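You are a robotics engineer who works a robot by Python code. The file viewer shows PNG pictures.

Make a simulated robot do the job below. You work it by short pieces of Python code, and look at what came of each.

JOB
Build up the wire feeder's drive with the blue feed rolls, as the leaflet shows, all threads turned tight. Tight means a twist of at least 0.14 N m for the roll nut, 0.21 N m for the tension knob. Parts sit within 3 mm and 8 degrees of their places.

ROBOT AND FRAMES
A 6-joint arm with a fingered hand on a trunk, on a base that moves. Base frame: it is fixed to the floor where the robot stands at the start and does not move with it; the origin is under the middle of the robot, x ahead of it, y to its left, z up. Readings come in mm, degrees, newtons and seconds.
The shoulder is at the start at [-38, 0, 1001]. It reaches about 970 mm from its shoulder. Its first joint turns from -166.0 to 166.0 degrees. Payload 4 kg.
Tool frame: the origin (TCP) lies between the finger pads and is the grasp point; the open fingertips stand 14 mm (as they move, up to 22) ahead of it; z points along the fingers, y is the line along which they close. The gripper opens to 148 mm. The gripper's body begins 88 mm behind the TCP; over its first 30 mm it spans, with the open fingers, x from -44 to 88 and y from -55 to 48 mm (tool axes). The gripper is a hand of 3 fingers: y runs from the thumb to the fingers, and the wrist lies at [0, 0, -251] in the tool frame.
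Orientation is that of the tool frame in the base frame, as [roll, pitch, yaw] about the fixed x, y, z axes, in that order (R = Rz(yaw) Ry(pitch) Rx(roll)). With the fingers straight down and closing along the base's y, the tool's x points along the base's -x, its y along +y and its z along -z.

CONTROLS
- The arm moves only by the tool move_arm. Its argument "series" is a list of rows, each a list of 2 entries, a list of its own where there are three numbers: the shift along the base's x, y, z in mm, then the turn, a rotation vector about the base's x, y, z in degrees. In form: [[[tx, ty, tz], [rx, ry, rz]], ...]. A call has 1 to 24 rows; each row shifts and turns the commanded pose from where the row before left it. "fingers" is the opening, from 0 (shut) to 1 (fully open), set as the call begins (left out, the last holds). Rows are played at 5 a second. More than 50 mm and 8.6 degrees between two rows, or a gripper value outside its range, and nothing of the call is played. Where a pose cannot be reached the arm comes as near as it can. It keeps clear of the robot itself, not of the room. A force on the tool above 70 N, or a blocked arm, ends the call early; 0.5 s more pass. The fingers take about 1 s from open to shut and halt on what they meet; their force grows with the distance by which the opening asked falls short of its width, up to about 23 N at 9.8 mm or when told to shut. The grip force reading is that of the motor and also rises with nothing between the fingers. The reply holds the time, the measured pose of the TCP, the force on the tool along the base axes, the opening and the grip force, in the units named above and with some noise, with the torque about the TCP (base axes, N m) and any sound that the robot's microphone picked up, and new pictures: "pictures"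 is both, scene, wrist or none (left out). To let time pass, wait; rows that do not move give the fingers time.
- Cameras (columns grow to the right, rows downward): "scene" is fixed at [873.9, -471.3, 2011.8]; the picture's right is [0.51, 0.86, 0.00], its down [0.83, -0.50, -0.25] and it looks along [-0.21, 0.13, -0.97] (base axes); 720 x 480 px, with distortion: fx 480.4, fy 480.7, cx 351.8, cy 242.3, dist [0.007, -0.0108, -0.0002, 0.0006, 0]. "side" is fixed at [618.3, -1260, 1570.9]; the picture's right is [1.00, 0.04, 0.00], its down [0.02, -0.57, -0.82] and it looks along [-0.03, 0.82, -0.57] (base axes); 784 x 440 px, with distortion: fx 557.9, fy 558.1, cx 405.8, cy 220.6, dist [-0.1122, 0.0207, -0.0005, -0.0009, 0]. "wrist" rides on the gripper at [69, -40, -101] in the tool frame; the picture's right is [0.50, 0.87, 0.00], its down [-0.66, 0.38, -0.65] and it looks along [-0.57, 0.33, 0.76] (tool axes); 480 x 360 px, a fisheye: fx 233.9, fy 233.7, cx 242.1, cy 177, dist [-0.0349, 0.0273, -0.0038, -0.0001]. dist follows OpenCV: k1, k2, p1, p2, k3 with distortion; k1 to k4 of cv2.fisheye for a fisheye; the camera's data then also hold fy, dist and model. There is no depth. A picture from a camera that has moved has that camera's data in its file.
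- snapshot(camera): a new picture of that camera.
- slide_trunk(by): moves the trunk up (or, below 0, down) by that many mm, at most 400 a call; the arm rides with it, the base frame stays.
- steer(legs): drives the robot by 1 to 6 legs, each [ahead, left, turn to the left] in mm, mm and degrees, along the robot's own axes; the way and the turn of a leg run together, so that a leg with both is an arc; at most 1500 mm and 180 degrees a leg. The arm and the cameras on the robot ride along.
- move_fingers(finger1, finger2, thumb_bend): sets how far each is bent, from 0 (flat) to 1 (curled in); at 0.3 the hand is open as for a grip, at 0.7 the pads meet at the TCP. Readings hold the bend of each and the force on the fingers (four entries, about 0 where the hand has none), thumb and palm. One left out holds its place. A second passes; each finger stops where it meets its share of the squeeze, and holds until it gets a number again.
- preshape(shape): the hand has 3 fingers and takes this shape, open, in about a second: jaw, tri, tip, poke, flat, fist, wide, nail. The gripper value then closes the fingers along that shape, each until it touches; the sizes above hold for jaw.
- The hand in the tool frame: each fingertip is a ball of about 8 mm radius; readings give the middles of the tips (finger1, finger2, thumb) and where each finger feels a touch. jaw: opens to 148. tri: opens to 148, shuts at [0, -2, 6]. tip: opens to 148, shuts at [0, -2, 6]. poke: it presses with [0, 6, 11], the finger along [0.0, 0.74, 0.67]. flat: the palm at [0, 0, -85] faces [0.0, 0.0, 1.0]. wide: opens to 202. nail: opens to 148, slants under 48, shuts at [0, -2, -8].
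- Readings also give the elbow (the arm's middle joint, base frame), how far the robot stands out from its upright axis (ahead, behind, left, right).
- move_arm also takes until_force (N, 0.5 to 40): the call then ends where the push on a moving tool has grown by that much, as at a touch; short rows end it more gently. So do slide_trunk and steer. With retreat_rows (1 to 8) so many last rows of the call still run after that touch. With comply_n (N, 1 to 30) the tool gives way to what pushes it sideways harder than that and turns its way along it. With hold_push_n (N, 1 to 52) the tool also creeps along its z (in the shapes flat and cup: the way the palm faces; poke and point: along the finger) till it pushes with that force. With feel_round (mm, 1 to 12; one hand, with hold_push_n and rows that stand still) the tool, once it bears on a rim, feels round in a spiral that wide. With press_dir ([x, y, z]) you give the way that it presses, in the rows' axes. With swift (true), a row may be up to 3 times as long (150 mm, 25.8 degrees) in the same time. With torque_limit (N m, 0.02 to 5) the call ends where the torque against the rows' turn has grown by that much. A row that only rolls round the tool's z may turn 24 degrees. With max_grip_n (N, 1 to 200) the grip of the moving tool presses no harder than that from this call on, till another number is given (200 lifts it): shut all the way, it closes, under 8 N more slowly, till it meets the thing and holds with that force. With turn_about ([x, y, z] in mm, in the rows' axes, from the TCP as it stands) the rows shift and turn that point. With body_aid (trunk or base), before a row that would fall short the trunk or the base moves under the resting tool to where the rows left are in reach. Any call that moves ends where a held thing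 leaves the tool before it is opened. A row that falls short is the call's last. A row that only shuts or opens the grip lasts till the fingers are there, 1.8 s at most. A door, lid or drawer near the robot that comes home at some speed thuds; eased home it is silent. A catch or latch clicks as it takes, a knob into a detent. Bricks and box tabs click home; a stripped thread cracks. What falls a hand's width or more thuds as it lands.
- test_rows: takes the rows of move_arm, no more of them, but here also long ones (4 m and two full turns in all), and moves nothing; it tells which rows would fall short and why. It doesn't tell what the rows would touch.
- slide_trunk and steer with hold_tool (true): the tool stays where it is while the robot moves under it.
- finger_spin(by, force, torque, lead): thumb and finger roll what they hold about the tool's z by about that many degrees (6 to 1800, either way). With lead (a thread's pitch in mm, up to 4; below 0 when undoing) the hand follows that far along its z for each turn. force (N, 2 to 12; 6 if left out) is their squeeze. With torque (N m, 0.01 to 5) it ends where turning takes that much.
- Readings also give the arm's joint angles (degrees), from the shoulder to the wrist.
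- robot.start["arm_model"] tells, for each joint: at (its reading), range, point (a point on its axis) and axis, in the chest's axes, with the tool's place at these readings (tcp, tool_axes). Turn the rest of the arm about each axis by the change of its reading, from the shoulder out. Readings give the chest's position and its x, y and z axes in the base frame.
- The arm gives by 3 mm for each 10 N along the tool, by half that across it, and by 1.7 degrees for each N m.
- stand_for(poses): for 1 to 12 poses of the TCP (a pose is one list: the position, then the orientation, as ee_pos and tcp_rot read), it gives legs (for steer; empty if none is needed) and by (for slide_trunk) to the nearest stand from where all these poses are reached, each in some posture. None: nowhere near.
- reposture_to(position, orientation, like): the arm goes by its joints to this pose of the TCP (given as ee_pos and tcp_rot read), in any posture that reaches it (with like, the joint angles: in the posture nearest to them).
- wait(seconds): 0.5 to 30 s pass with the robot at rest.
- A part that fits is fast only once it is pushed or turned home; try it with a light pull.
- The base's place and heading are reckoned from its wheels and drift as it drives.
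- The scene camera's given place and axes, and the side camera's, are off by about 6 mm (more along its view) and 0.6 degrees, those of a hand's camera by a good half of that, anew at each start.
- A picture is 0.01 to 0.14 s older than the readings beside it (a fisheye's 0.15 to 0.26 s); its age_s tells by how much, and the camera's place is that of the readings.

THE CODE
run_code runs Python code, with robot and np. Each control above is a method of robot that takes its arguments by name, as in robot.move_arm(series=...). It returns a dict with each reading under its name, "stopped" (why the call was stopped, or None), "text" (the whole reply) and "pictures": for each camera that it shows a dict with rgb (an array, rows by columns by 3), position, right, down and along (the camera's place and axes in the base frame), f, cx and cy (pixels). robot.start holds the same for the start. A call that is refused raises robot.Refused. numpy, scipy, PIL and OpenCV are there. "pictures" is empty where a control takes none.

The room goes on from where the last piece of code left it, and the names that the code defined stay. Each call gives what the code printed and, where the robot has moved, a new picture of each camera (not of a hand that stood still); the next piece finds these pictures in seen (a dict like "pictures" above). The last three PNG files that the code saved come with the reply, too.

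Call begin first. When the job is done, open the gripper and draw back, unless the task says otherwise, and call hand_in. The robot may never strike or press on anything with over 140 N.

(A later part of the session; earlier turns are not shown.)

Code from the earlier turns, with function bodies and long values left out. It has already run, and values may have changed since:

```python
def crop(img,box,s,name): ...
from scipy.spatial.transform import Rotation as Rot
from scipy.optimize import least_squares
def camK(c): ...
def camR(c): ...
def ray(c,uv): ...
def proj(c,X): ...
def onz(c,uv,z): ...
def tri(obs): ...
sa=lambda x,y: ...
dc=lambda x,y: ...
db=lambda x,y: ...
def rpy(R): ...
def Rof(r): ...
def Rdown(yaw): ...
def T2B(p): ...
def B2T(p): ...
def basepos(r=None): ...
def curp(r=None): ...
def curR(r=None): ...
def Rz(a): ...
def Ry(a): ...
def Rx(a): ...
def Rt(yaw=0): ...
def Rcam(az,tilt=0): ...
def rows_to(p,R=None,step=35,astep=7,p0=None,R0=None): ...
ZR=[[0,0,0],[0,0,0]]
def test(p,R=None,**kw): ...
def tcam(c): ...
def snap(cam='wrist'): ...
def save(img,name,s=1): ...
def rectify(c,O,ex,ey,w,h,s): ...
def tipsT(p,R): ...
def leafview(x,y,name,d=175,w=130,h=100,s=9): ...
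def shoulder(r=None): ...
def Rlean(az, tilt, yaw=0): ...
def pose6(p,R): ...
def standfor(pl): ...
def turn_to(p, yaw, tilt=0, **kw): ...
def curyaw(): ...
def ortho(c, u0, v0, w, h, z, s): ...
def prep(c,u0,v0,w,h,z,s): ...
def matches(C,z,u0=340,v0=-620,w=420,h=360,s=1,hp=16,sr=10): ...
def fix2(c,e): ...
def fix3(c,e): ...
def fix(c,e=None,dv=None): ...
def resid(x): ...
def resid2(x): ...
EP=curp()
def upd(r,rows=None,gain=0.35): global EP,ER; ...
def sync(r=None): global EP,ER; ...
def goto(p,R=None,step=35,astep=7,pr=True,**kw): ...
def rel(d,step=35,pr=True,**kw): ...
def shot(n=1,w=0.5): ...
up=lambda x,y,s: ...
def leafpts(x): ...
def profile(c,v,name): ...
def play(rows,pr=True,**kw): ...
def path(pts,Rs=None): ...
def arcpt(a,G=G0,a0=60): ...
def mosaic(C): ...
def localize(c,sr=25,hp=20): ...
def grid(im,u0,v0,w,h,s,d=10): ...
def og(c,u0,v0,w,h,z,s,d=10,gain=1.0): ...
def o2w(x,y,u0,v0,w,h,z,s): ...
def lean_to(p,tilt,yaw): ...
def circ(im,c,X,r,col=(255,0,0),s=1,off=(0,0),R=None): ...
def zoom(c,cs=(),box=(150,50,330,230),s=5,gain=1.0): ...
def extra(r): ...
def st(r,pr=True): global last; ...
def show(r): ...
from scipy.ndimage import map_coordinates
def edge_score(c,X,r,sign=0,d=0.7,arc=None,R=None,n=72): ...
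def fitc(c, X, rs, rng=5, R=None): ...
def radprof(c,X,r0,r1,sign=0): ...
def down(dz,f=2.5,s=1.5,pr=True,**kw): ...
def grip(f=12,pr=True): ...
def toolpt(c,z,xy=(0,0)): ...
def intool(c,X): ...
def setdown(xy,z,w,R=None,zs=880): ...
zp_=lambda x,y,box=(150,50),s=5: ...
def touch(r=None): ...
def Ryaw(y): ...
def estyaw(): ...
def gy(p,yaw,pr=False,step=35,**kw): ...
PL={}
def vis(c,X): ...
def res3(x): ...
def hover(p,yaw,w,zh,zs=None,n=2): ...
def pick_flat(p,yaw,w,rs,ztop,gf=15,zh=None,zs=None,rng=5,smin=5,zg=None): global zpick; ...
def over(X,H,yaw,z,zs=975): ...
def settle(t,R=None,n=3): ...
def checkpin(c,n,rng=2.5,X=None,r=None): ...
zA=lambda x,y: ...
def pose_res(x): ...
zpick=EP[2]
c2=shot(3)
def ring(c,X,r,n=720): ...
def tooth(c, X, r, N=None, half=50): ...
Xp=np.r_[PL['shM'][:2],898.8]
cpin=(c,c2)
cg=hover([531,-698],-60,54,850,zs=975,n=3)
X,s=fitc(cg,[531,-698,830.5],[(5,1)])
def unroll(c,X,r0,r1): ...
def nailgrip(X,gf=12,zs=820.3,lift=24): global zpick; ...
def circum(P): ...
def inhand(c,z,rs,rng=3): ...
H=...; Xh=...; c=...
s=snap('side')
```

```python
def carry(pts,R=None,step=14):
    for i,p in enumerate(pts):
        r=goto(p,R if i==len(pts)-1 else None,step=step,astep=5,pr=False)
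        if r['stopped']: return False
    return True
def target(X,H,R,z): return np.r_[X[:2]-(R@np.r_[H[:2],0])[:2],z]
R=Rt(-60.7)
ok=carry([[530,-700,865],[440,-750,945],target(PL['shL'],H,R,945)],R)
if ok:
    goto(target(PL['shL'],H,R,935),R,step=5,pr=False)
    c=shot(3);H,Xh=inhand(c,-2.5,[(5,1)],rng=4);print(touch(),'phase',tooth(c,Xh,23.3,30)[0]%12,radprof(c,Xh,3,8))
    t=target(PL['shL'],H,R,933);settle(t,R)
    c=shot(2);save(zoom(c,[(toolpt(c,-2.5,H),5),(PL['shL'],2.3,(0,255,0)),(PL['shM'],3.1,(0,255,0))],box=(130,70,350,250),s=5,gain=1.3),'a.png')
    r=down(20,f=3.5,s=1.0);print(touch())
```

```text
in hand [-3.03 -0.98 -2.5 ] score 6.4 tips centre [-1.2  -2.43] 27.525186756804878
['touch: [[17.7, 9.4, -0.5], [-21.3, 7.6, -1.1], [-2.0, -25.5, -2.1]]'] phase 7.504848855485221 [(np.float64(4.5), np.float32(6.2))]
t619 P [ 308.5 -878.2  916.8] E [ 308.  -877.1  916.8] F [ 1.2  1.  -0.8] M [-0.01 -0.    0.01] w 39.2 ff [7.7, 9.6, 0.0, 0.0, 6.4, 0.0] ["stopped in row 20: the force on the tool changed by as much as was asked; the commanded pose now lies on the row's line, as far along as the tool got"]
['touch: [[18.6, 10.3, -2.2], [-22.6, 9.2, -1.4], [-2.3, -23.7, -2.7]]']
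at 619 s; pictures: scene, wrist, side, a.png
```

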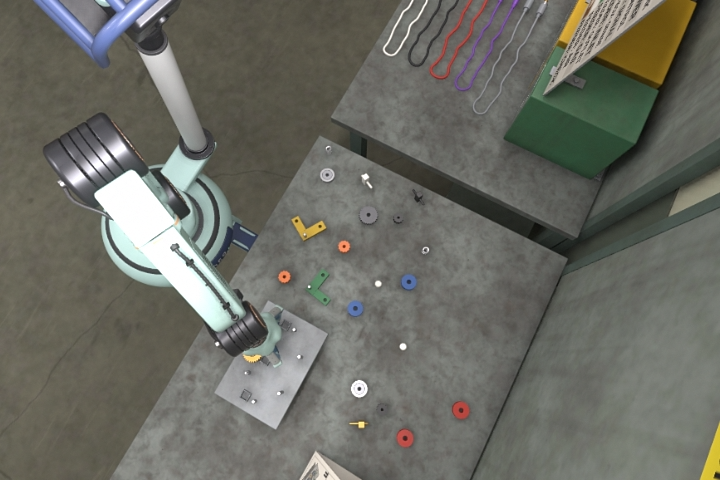

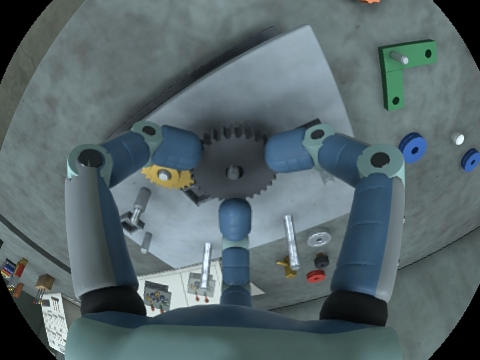

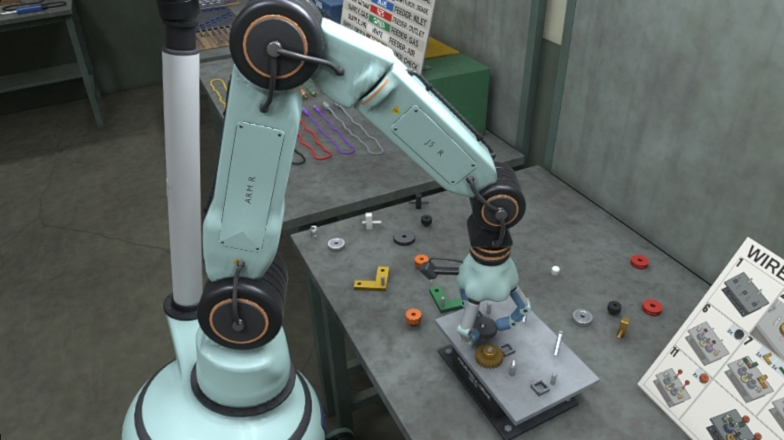

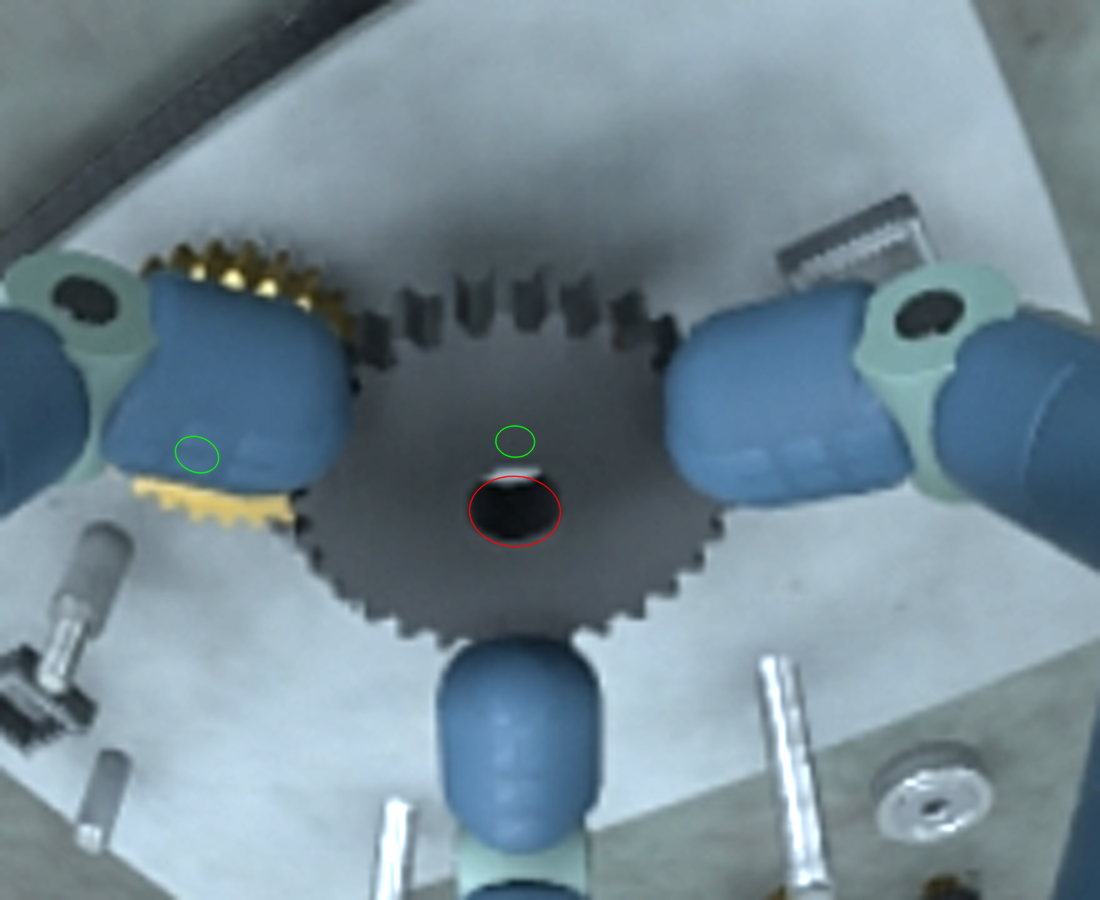

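```python
rel([0.7,0.2,0],pr=False)
r=play([[[0,0,-1],[0,0,0]]]*14,until_force=6,comply_n=2);print(touch())
r=st(robot.wait(seconds=0.8))
c=shot(2);save(zoom(c,[(PL['shL'],2.3,(0,255,0))],box=(130,70,350,250),s=5,gain=1.3),'a.png')
```

```text
t622 P [ 308.7 -877.7  902. ] E [ 308.7 -877.4  902.5] F [ 0.2 -1.2  1.1] M [-0.04 -0.06  0.  ] w 39.2 ff [8.7, 9.7, 0.1, 0.0, 6.8, 0.1] 
['touch: [[17.9, 10.7, -1.3], [-21.9, 9.3, -0.9], [-2.3, -23.8, -3.0]]']
t623 P [ 308.7 -877.8  902.1] E [ 308.7 -877.4  902.5] F [ 0.2 -0.8  0.8] M [ 0.   -0.04  0.  ] w 39.2 ff [8.8, 9.7, 0.0, 0.0, 6.6, 0.0]
at 624 s; pictures: scene, wrist, side, a.png
```

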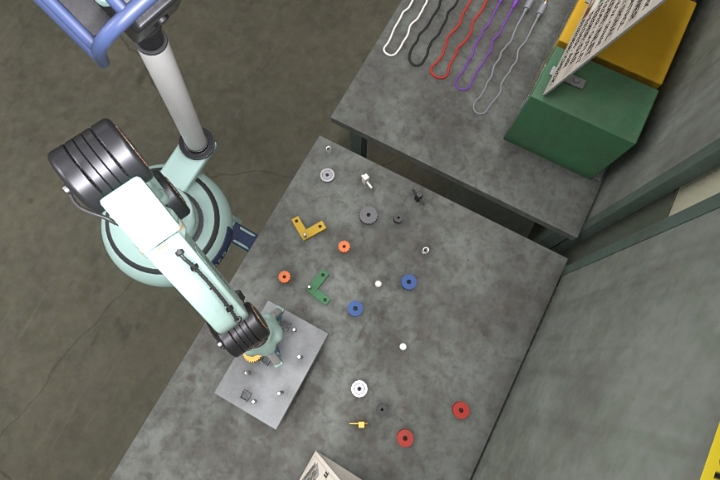

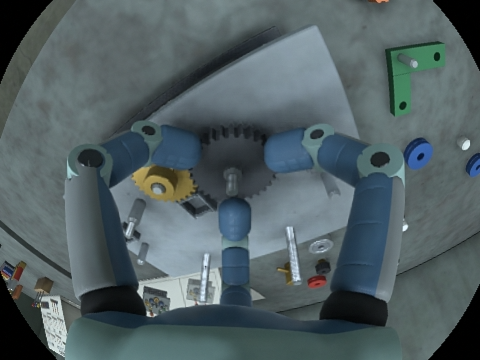

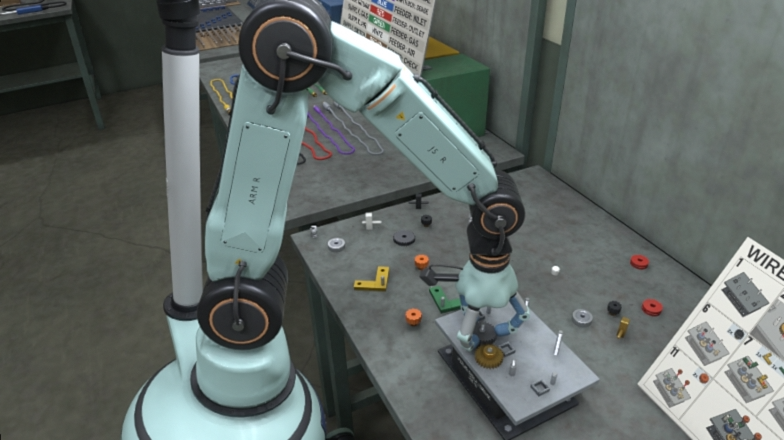

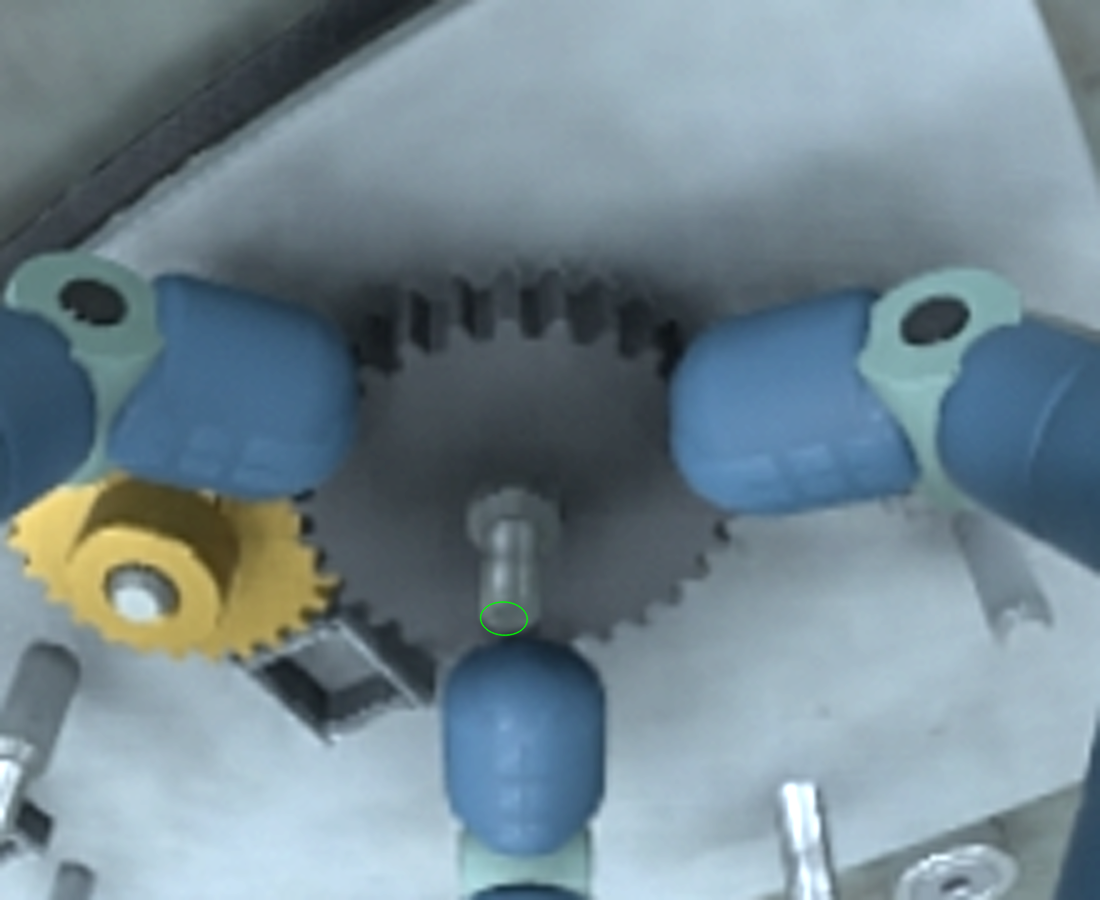

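```python
r=play([[[0,0,-1],[0,0,0]]]*11,until_force=5,comply_n=2);print(touch())
r=st(robot.wait(seconds=0.8))
rel([0,0,1.0],pr=False)
play([ZR]*3,fingers=51/148,max_grip_n=200)
rel([0,0,48],step=8)
c=shot(3)
Xg=np.r_[PL['shL'][:2],898.5]
print('phases',tooth(c,Xg,23.3,30)[0]%12,tooth(c,Xp,20.7,27,half=100)[0]%(360/27))
save(np.hstack([zoom(c,[(Xg,24.3),(Xp,22)],s=4,gain=1.2),og(c,305,-900,90,90,898.5,8,gain=1.2)]),'a.png')
```

```text
t626 P [ 309.2 -877.1  897.1] E [ 308.7 -877.4  897.1] F [ 1.1 -0.2 -0.6] M [ 0.01 -0.04 -0.01] w 39.2 ff [9.4, 10.0, 0.0, 0.1, 6.8, 0.0] ["stopped in row 8: the force on the tool changed by as much as was asked; the commanded pose now lies on the row's line, as far along as the tool got"]
['touch: [[18.6, 10.1, -1.2], [-21.5, 8.8, -1.2], [-2.4, -23.3, -1.3]]']
t626 P [ 309.3 -877.2  897.1] E [ 308.7 -877.4  897.1] F [ 0.1 -0.1  0.6] M [ 0.01 -0.02 -0.01] w 39.2 ff [9.3, 9.9, 0.0, 0.0, 6.8, 0.0] 
t628 P [ 310.  -877.8  898.2] E [ 309.4 -877.6  898.1] F [ 0.1 -0.2 -0.3] M [-0.02 -0.03  0.01] w 50.3 ff [0.0, 0.1, 0.0, 0.0, 0.1, 0.0] 
t630 P [ 309.4 -878.5  946.1] E [ 309.4 -877.9  946.1] F [ 0.4 -0.6 -1.1] M [-0.01 -0.03  0.01] w 50.3 ff [0.1, 0.0, 0.0, 0.0, 0.1, 0.1] 
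phases 7.164793082882312 1.5996639927571668
at 630 s; pictures: scene, wrist, side, a.png
```

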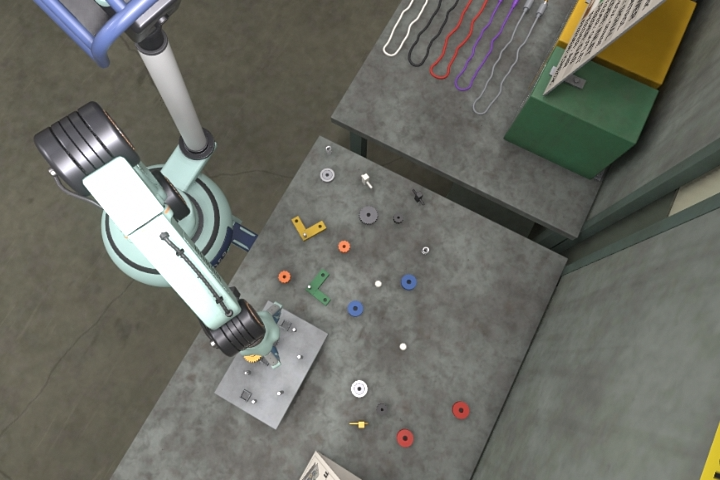

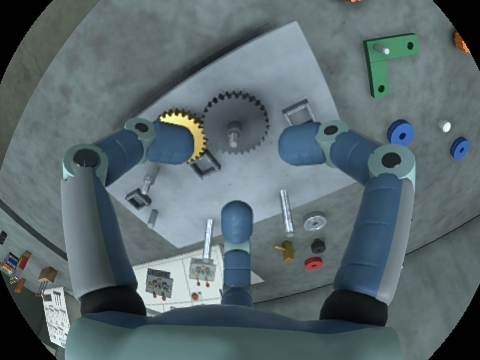

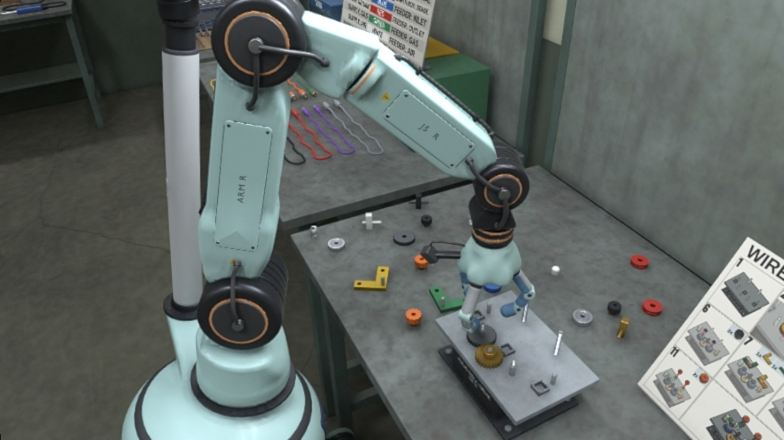

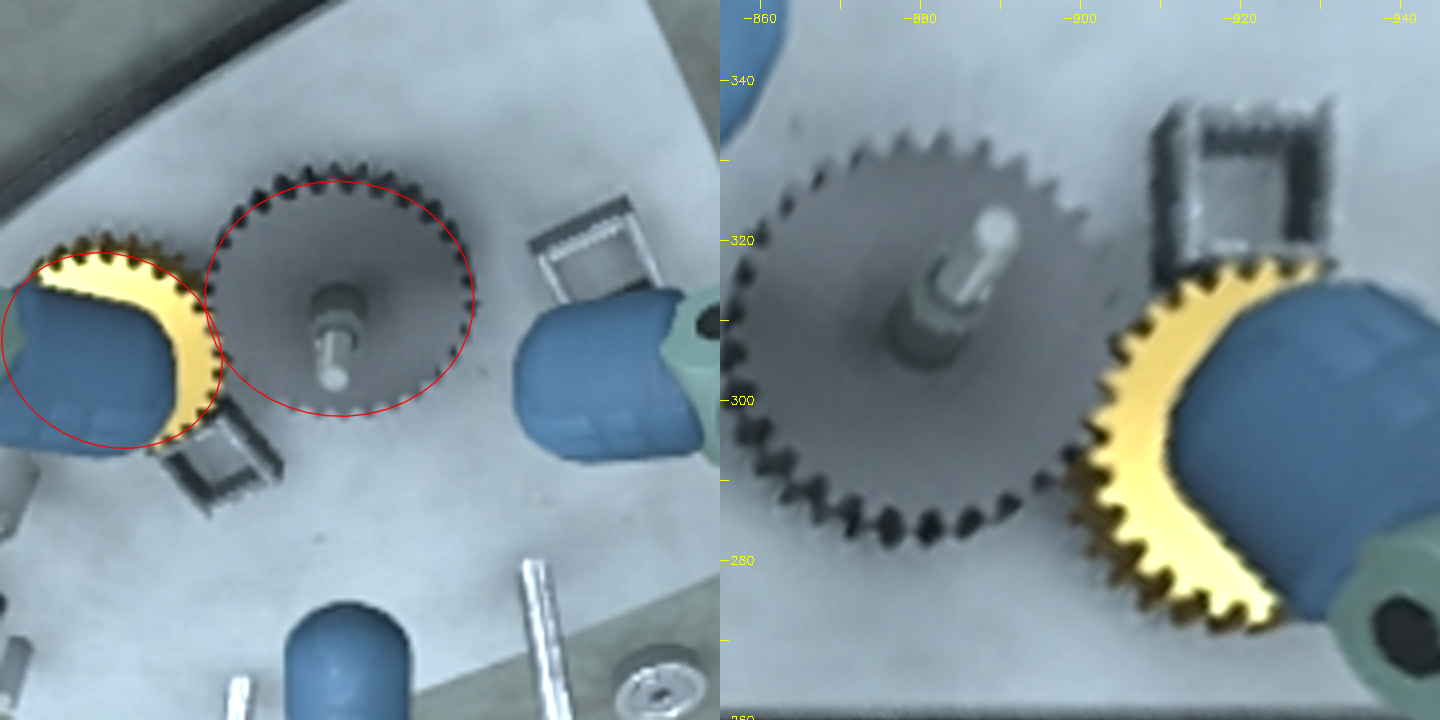

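```python
cg=hover([356,-494],-80,54,852,zs=975,n=3)
X,s=fitc(cg,[356,-494,830.0],[(5,1)],rng=8);ph=tooth(cg,X,23.3,30);print(X,s,ph)
want=(108.8+ (0.5-((1.7+71.2)%(360/27))/(360/27))%1*12)%12;print('want',want)
# final yaw -120: turn by (-120-pickyaw) must bring the phase to want
cands=[y for y in np.arange(-86,-74,0.1) if abs((ph[0]+(-120-y)-want+6)%12-6)<0.06];ypick=cands[0];print(ypick)
im1=zoom(cg,[(X,5),(X,24.3)],s=4)
if s>6:
    goto([X[0],X[1],852],Rt(ypick),pr=False)
    nailgrip(X,gf=10,lift=14)
    r=st(robot.wait(seconds=2),False)
    c=shot(3);print(touch());H,Xh=inhand(c,-2.5,[(5,1)],rng=5);print(radprof(c,Xh,3,8),(tooth(c,Xh,23.3,30)[0]-120-ypick)%12)
    save(np.hstack([im1,zoom(c,[(Xh,5),(Xh,24.3)],box=(150,70,330,250),s=4,gain=1.3)]),'a.png')
```

```text
[ 360.33 -493.37  830.  ] 9.64 (np.float64(133.94277549262168), np.float64(0.7660003046866479))
want 1.1899999999999977
-83.30000000000015
t640 P [ 360.1 -493.3  824.5] E [ 360.8 -492.8  824.5] F [-0.  -0.7  0.8] M [-0.01 -0.04  0.02] w 52.6 ff [0.2, 1.0, 0.1, 0.0, 0.0, 0.0] ["stopped in row 9: the force on the tool changed by as much as was asked; the commanded pose now lies on the row's line, as far along as the tool got"]
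t643 P [ 360.8 -494.   821. ] E [ 360.8 -494.   821. ] F [ 0.1 -0.1  3.2] M [ 0.    0.   -0.06] w 41.2 ff [7.1, 7.6, 0.0, 0.0, 6.2, 0.0] 
zpick 821.0 tips before [-9.6 -9.5 -6.9] w 39.9 [5.5, 6.2, 0.0, 0.0, 6.2, 0.0] [[23.3, 12.8, -9.2], [-22.9, 12.7, -8.9], [-0.3, -30.9, -6.9]] ['touch: [[19.9, 6.6, -2.2], [-21.5, 8.7, -2.4], [-1.5, -25.5, -6.1]]']
['touch: [[21.1, 6.8, -0.6], [-20.6, 6.5, -1.9], [-0.1, -24.6, -6.4]]']
in hand [-1.71 -1.33 -2.51] score 8.7 tips centre [-0.19 -2.87] 28.23343698461503
[(np.float64(5.1), np.float32(7.6))] 1.9354694528369265
at 649 s; pictures: scene, wrist, side, a.png
```

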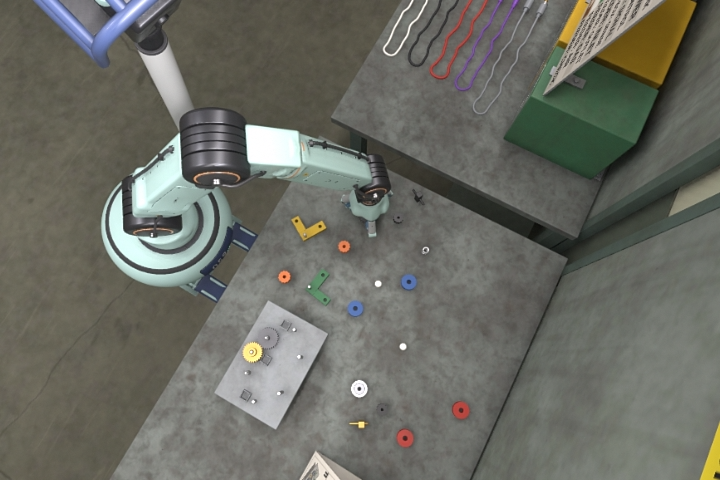

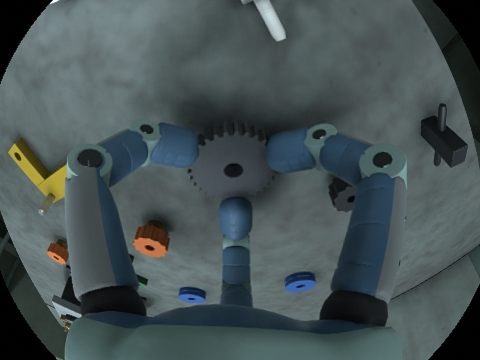

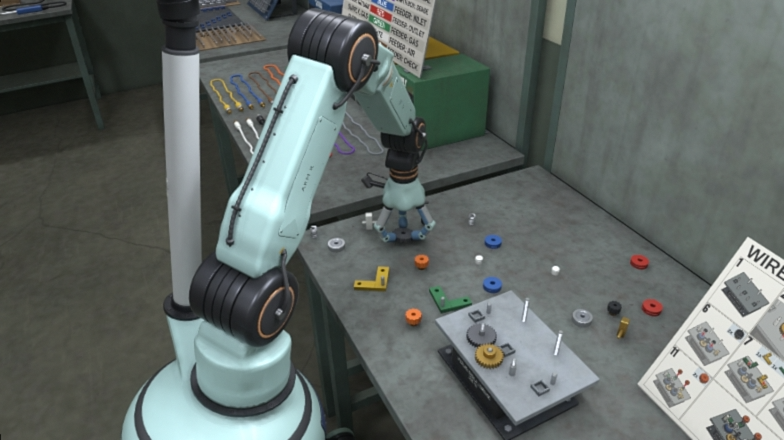

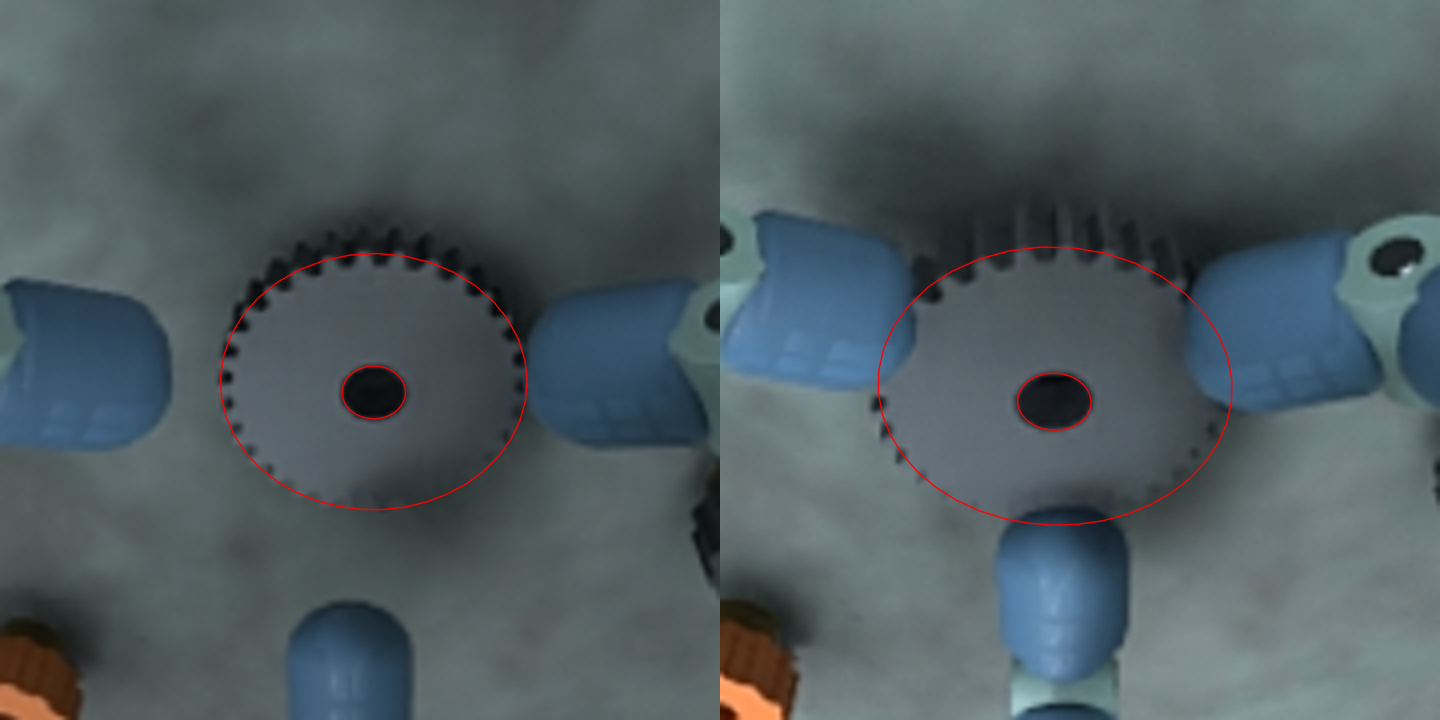

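```python
r=down(16,f=4,pr=False)
play([ZR]*3,fingers=53/148,max_grip_n=200,pr=False)
rel([0,0,26],step=10,pr=False)
c=shot(3);X,s=fitc(c,X,[(5,1)],rng=5);ph=tooth(c,X,23.3,30);print(X,s,ph)
cands=[y for y in np.arange(-88,-76,0.1) if abs((ph[0]+(-120-y)-want+6)%12-6)<0.06];ypick=cands[0];print(ypick)
goto([X[0],X[1],848],Rt(ypick),pr=False)
nailgrip(X,gf=13,lift=14)
for i in range(2):
    r=st(robot.wait(seconds=2),False)
    c=shot(3);print(touch());H,Xh=inhand(c,-2.5,[(5,1)],rng=5);print(radprof(c,Xh,3,8),(tooth(c,Xh,23.3,30)[0]-120-ypick)%12)
save(zoom(c,[(Xh,5),(Xh,24.3)],box=(150,90,330,250),s=6,gain=1.3),'a.png')
```

```text
t651 P [ 359.1 -492.7  827. ] E [ 360.7 -493.8  827. ] F [-0.4  1.1  0.6] M [ 0.   -0.06  0.05] w 43.9 ff [6.4, 6.1, 0.0, 0.0, 7.7, 0.0] ["stopped in row 9: the force on the tool changed by as much as was asked; the commanded pose now lies on the row's line, as far along as the tool got"]
[ 357.76 -494.64  830.  ] 9.93 (np.float64(124.74420805621216), np.float64(0.769617332019647))
-80.50000000000043
t658 P [ 357.5 -496.5  822.4] E [ 357.7 -494.8  822.4] F [0.3 0.2 0.5] M [-0.01  0.03 -0.01] w 52.0 ff [0.4, 0.1, 0.0, 0.1, 0.2, 0.0] ["stopped in row 9: the force on the tool changed by as much as was asked; the commanded pose now lies on the row's line, as far along as the tool got"]
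t661 P [ 357.9 -493.6  820.4] E [ 357.7 -494.4  821.7] F [-0.   0.2  2.8] M [0.02 0.03 0.02] w 41.3 ff [10.9, 9.7, 0.0, 0.1, 9.5, 0.1] 
zpick 820.4 tips before [-9.2 -9.7 -8.5] w 40.3 [10.1, 8.2, 0.1, 0.0, 8.9, 0.0] [[24.2, 14.0, -7.7], [-22.6, 13.4, -8.6], [0.1, -30.4, -8.5]] ['touch: [[20.3, 11.4, -8.4], [-19.1, 10.4, -7.4], [0.6, -24.4, -8.3]]']
['touch: [[20.1, 10.0, -7.7], [-19.3, 9.8, -8.7], [1.4, -24.4, -7.9]]']
in hand [-3.64  0.03 -2.49] score 8.2 tips centre [ 1.02 -2.21] 28.203763041732984
[(np.float64(5.4), np.float32(7.8))] 11.707491453976544
['touch: [[19.9, 9.1, -8.3], [-18.4, 9.9, -8.1], [0.4, -24.2, -7.9]]']
in hand [-3.52  0.14 -2.5 ] score 8.3 tips centre [ 1.72 -2.59] 27.858566302050566
[(np.float64(5.4), np.float32(8.0))] 0.004906108565307932
at 669 s; pictures: scene, wrist, side, a.png
```

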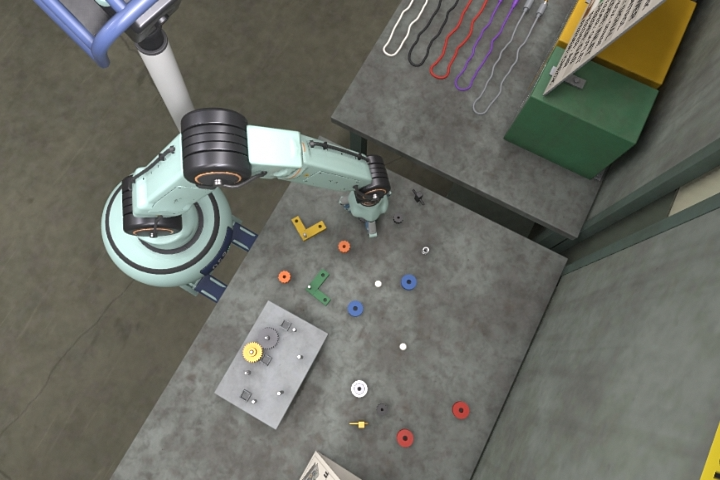

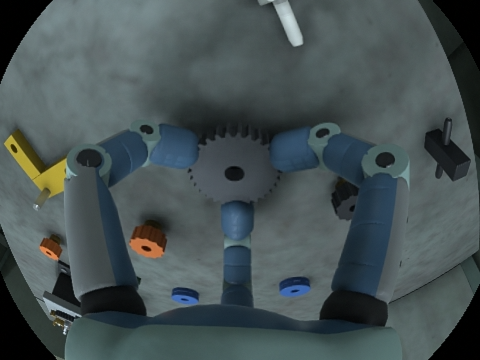

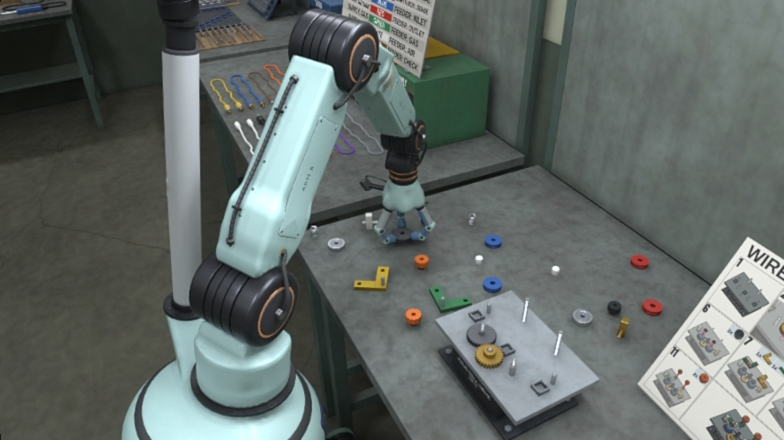

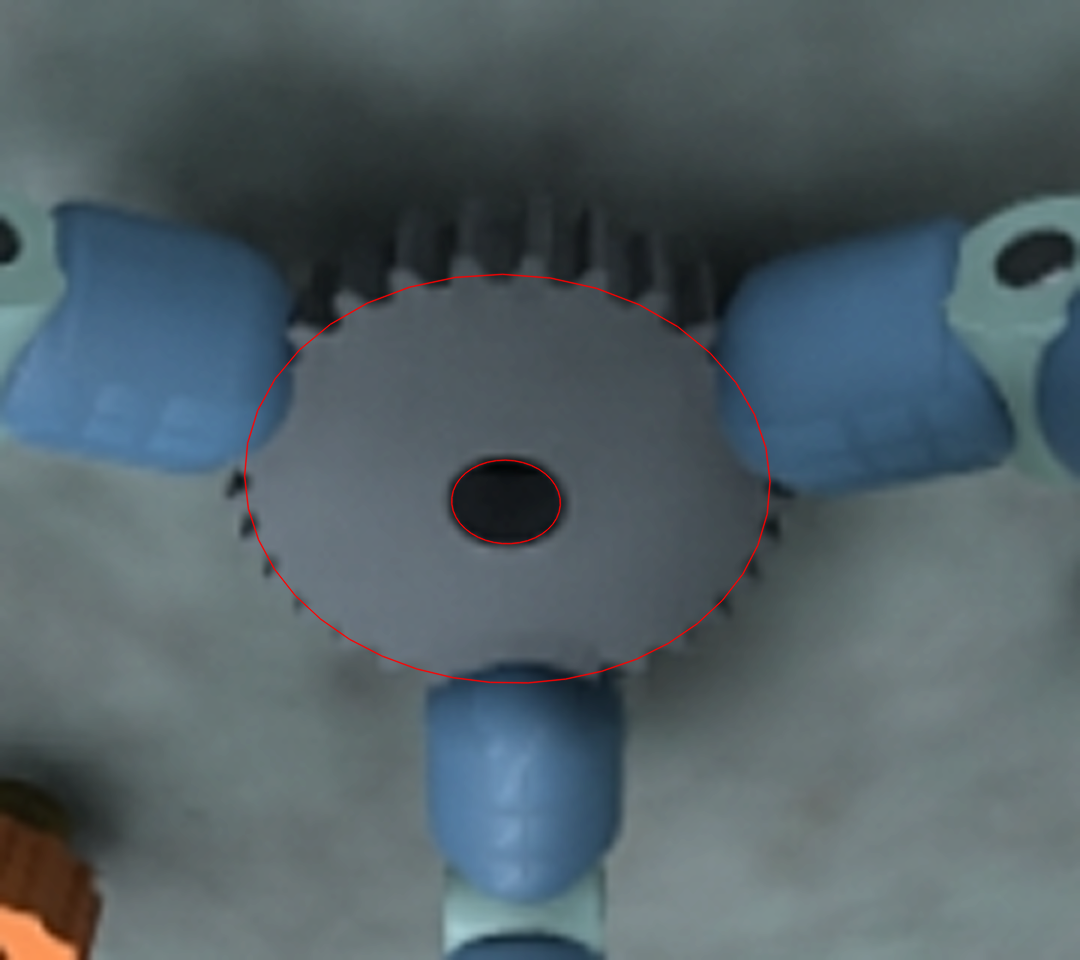

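```python
H,Xh=inhand(c,-8.8,[(5,1)],rng=5);ph=tooth(c,Xh,23.3,30)[0];print(radprof(c,Xh,3,8))
yf=[y for y in np.arange(-126,-114,0.1) if abs((ph+(y-ypick)-want+6)%12-6)<0.06][0];print(yf)
R=Rt(yf)
ok=carry([[EP[0],EP[1],875],[330,-700,945]],R) and carry([[305,-800,945],target(PL['shR'],H,R,945)],R)
if ok:
    goto(target(PL['shR'],H,R,932),R,step=5,pr=False)
    c=shot(3);H2,Xh=inhand(c,-8.8,[(5,1)],rng=4);print(touch(),'phase',tooth(c,Xh,23.3,30)[0]%12,radprof(c,Xh,3,8))
    save(zoom(c,[(toolpt(c,-8.8,H),5),(PL['shR'],2.3,(0,255,0)),(PL['shM'],3.1,(0,255,0))],box=(130,70,350,250),s=5,gain=1.3),'a.png')
    if np.linalg.norm(H2-H)<1.5:
        t=target(PL['shR'],(H+H2)/2,R,929);settle(t,R)
        r=play([[[0,0,-1],[0,0,0]]]*20,until_force=5,comply_n=2);print(touch())
        if not r['stopped']: r=play([[[0,0,-1],[0,0,0]]]*20,until_force=5,comply_n=2);print(touch())
```

```text
in hand [ 1.1  -2.17 -8.79] score 9.2 tips centre [ 1.72 -2.59] 27.858566302050566
[(np.float64(5.1), np.float32(8.2))]
-119.10000000000039
in hand [ 1.67 -3.58 -8.8 ] score 8.7 tips centre [ 0.7  -2.89] 28.210702672225924
['touch: [[20.6, 9.0, -6.3], [-20.1, 6.5, -2.1], [0.5, -25.2, -6.1]]'] phase 11.5883570023787 [(np.float64(4.6), np.float32(8.1))]
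at 680 s; pictures: scene, wrist, side, a.png
```

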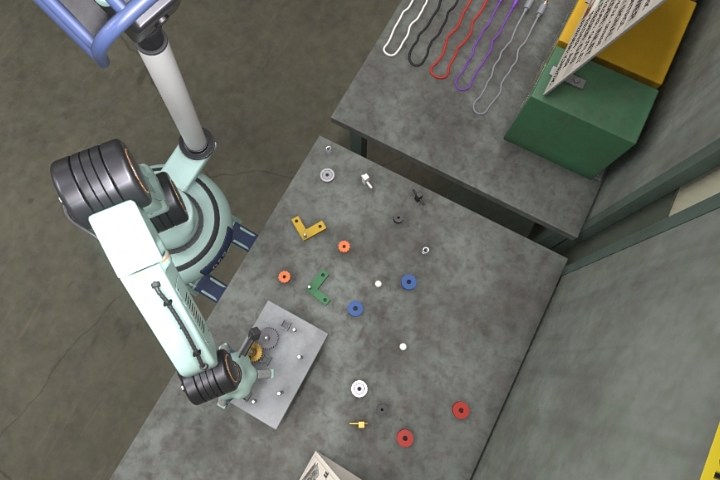

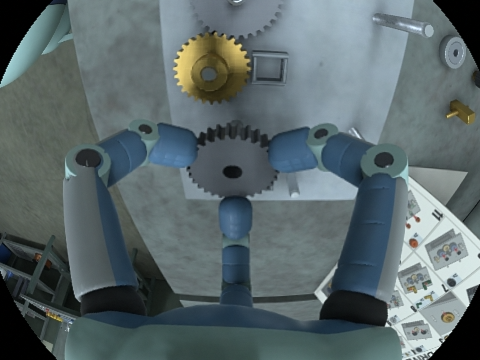

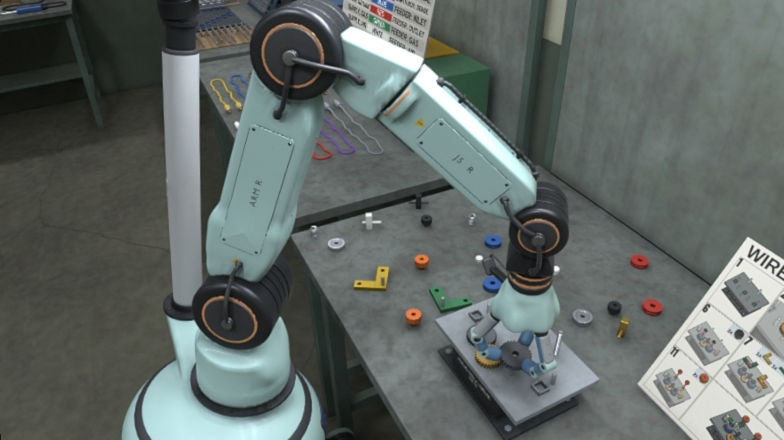

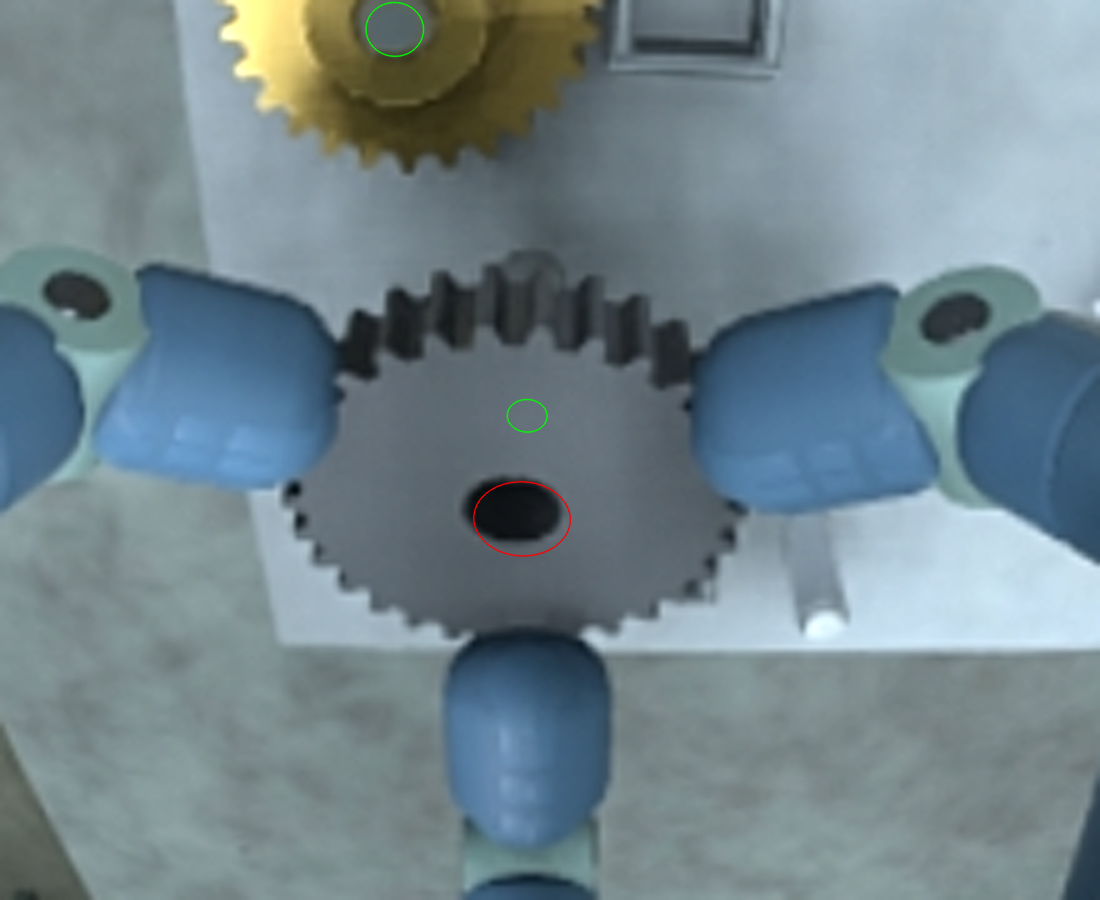

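```python
zB=lambda x,y:zp_(x,y,(130,70),5)
pts=[(385,362),(435,343),(488,331),(545,330),(598,341),(648,363),(283,513),(300,545),(322,574),(352,598),(388,620),(432,634),(747,515),(735,550),(715,580),(690,603),(655,620),(615,634)]
def gres(x):
    Rg=Rot.from_rotvec([x[3],x[4],0],degrees=True).as_matrix();n=Rg[:,2];C=x[:3];o=[]
    for px,py in pts:
        d=ray(c,zB(px,py));Q=c['position']+d*((C-c['position'])@n)/(d@n);o.append(np.linalg.norm(Q-C)-24.6)
    return np.r_[o,(proj(c,C)-zB(512,509))*2]
s_=least_squares(gres,np.r_[toolpt(c,-5.5),0,0]);print(s_.x,np.std(s_.fun),intool(c,s_.x[:3]))
Rg=Rot.from_rotvec([s_.x[3],s_.x[4],0],degrees=True).as_matrix()
Hc=intool(c,s_.x[:3]-Rg[:,2]*4.5)
R=Rz(1.2)@Rg.T@c['R'];t=np.r_[PL['shR'][:2],930]-R@Hc;print(t,Hc)
goto(t,R,step=3,astep=2);settle(t,R)
c=shot(3);print(touch())
save(zoom(c,[(c['p']+c['R']@Hc+[0,0,4.5],5),(c['p']+c['R']@Hc+[0,0,4.5],24.6)],box=(130,70,350,250),s=5,gain=1.3),'a.png')
```

```text
[ 307.92 -966.78  939.52    9.06   -0.53] 0.41402945376965516 [ 0.58 -2.96 -7.45]
[ 311.23 -969.41  927.43] [ 1.22 -3.27 -3.01]
t682 P [ 312.  -969.1  928.6] E [ 311.5 -969.3  927.8] F [-0.6 -0.7 -1.7] M [-0.01  0.01 -0.04] w 43.9 ff [9.4, 6.7, 0.0, 0.1, 11.8, 0.0] 
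['touch: [[19.9, 10.1, -6.7], [-20.5, 6.2, -1.7], [0.8, -25.5, -6.0]]']
at 684 s; pictures: scene, wrist, side, a.png
```

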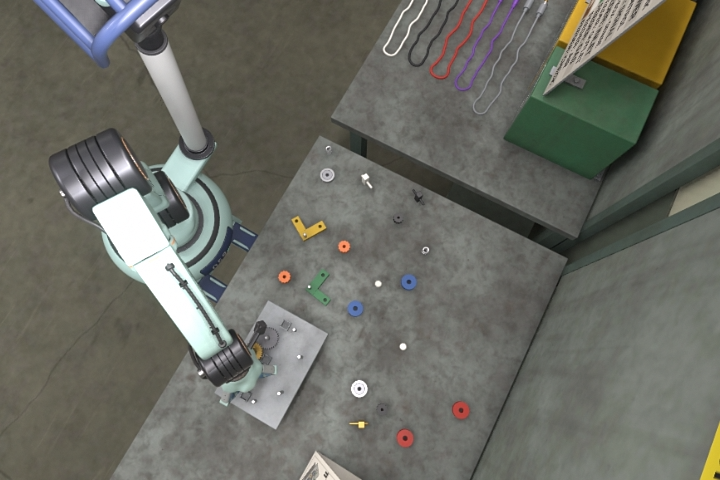

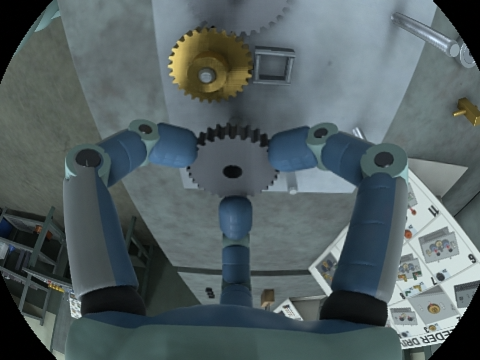

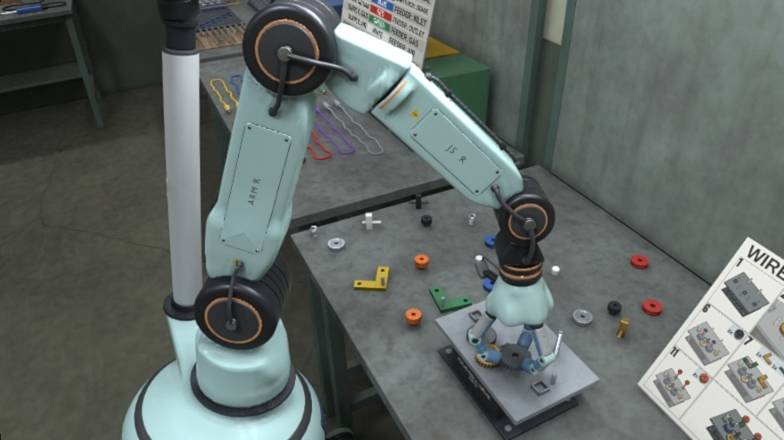

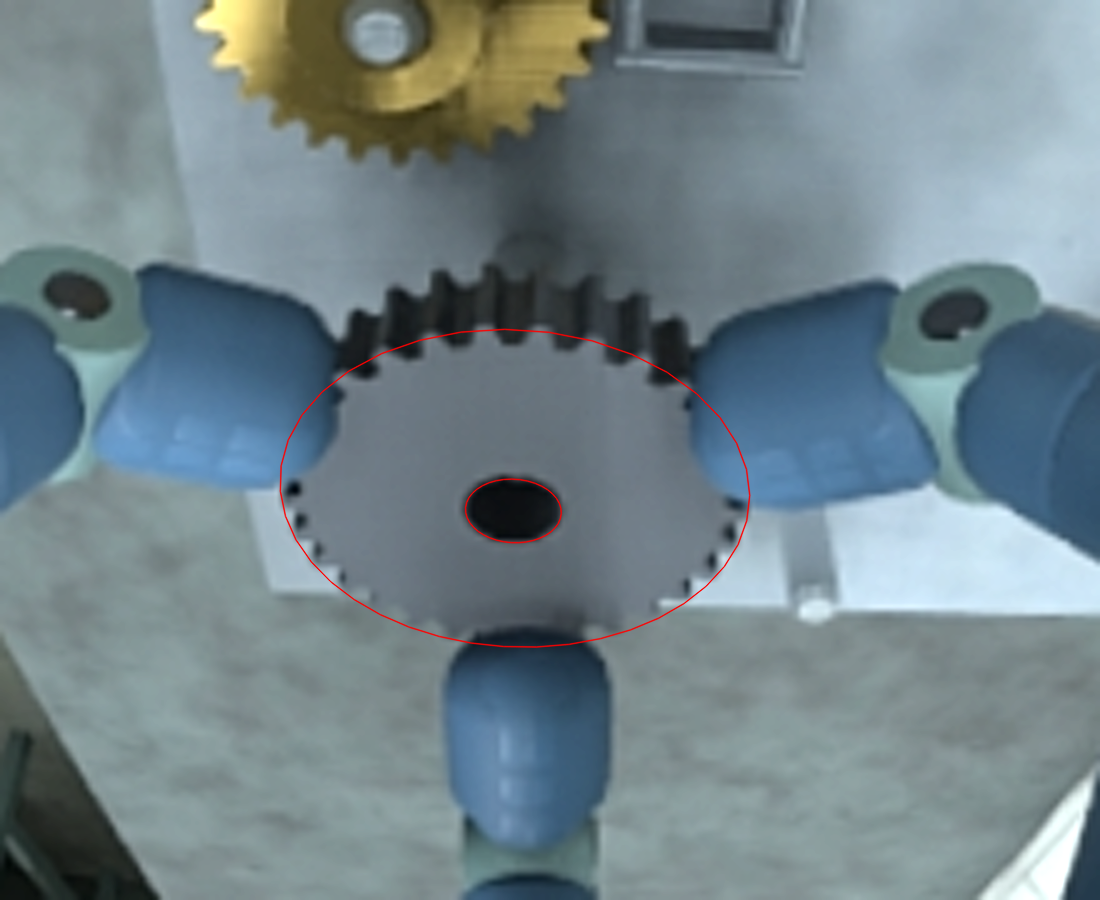

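```python
rel([0,-0.6,0],pr=False)
r=play([[[0,0,-1],[0,0,0]]]*22,until_force=5,comply_n=2);print(touch())
r=st(robot.wait(seconds=0.8))
c=shot(2);save(zoom(c,[(PL['shR'],2.3,(0,255,0))],box=(130,70,350,250),s=5,gain=1.3),'a.png')
```

```text
t689 P [ 311.2 -967.6  906.1] E [ 310.8 -969.   905.7] F [-0.5  1.3 -1.5] M [ 0.02  0.02 -0.01] w 44.0 ff [10.0, 8.2, 0.0, 0.0, 9.6, 0.0] 
['touch: [[19.6, 9.5, -6.2], [-19.9, 6.7, -1.8], [1.2, -25.5, -6.0]]']
t690 P [ 311.2 -967.6  906.1] E [ 310.8 -969.   905.7] F [-0.2  0.9 -1.3] M [-0.01  0.02  0.  ] w 44.0 ff [10.0, 8.3, 0.1, 0.0, 9.4, 0.0]
at 690 s; pictures: scene, wrist, side, a.png
```

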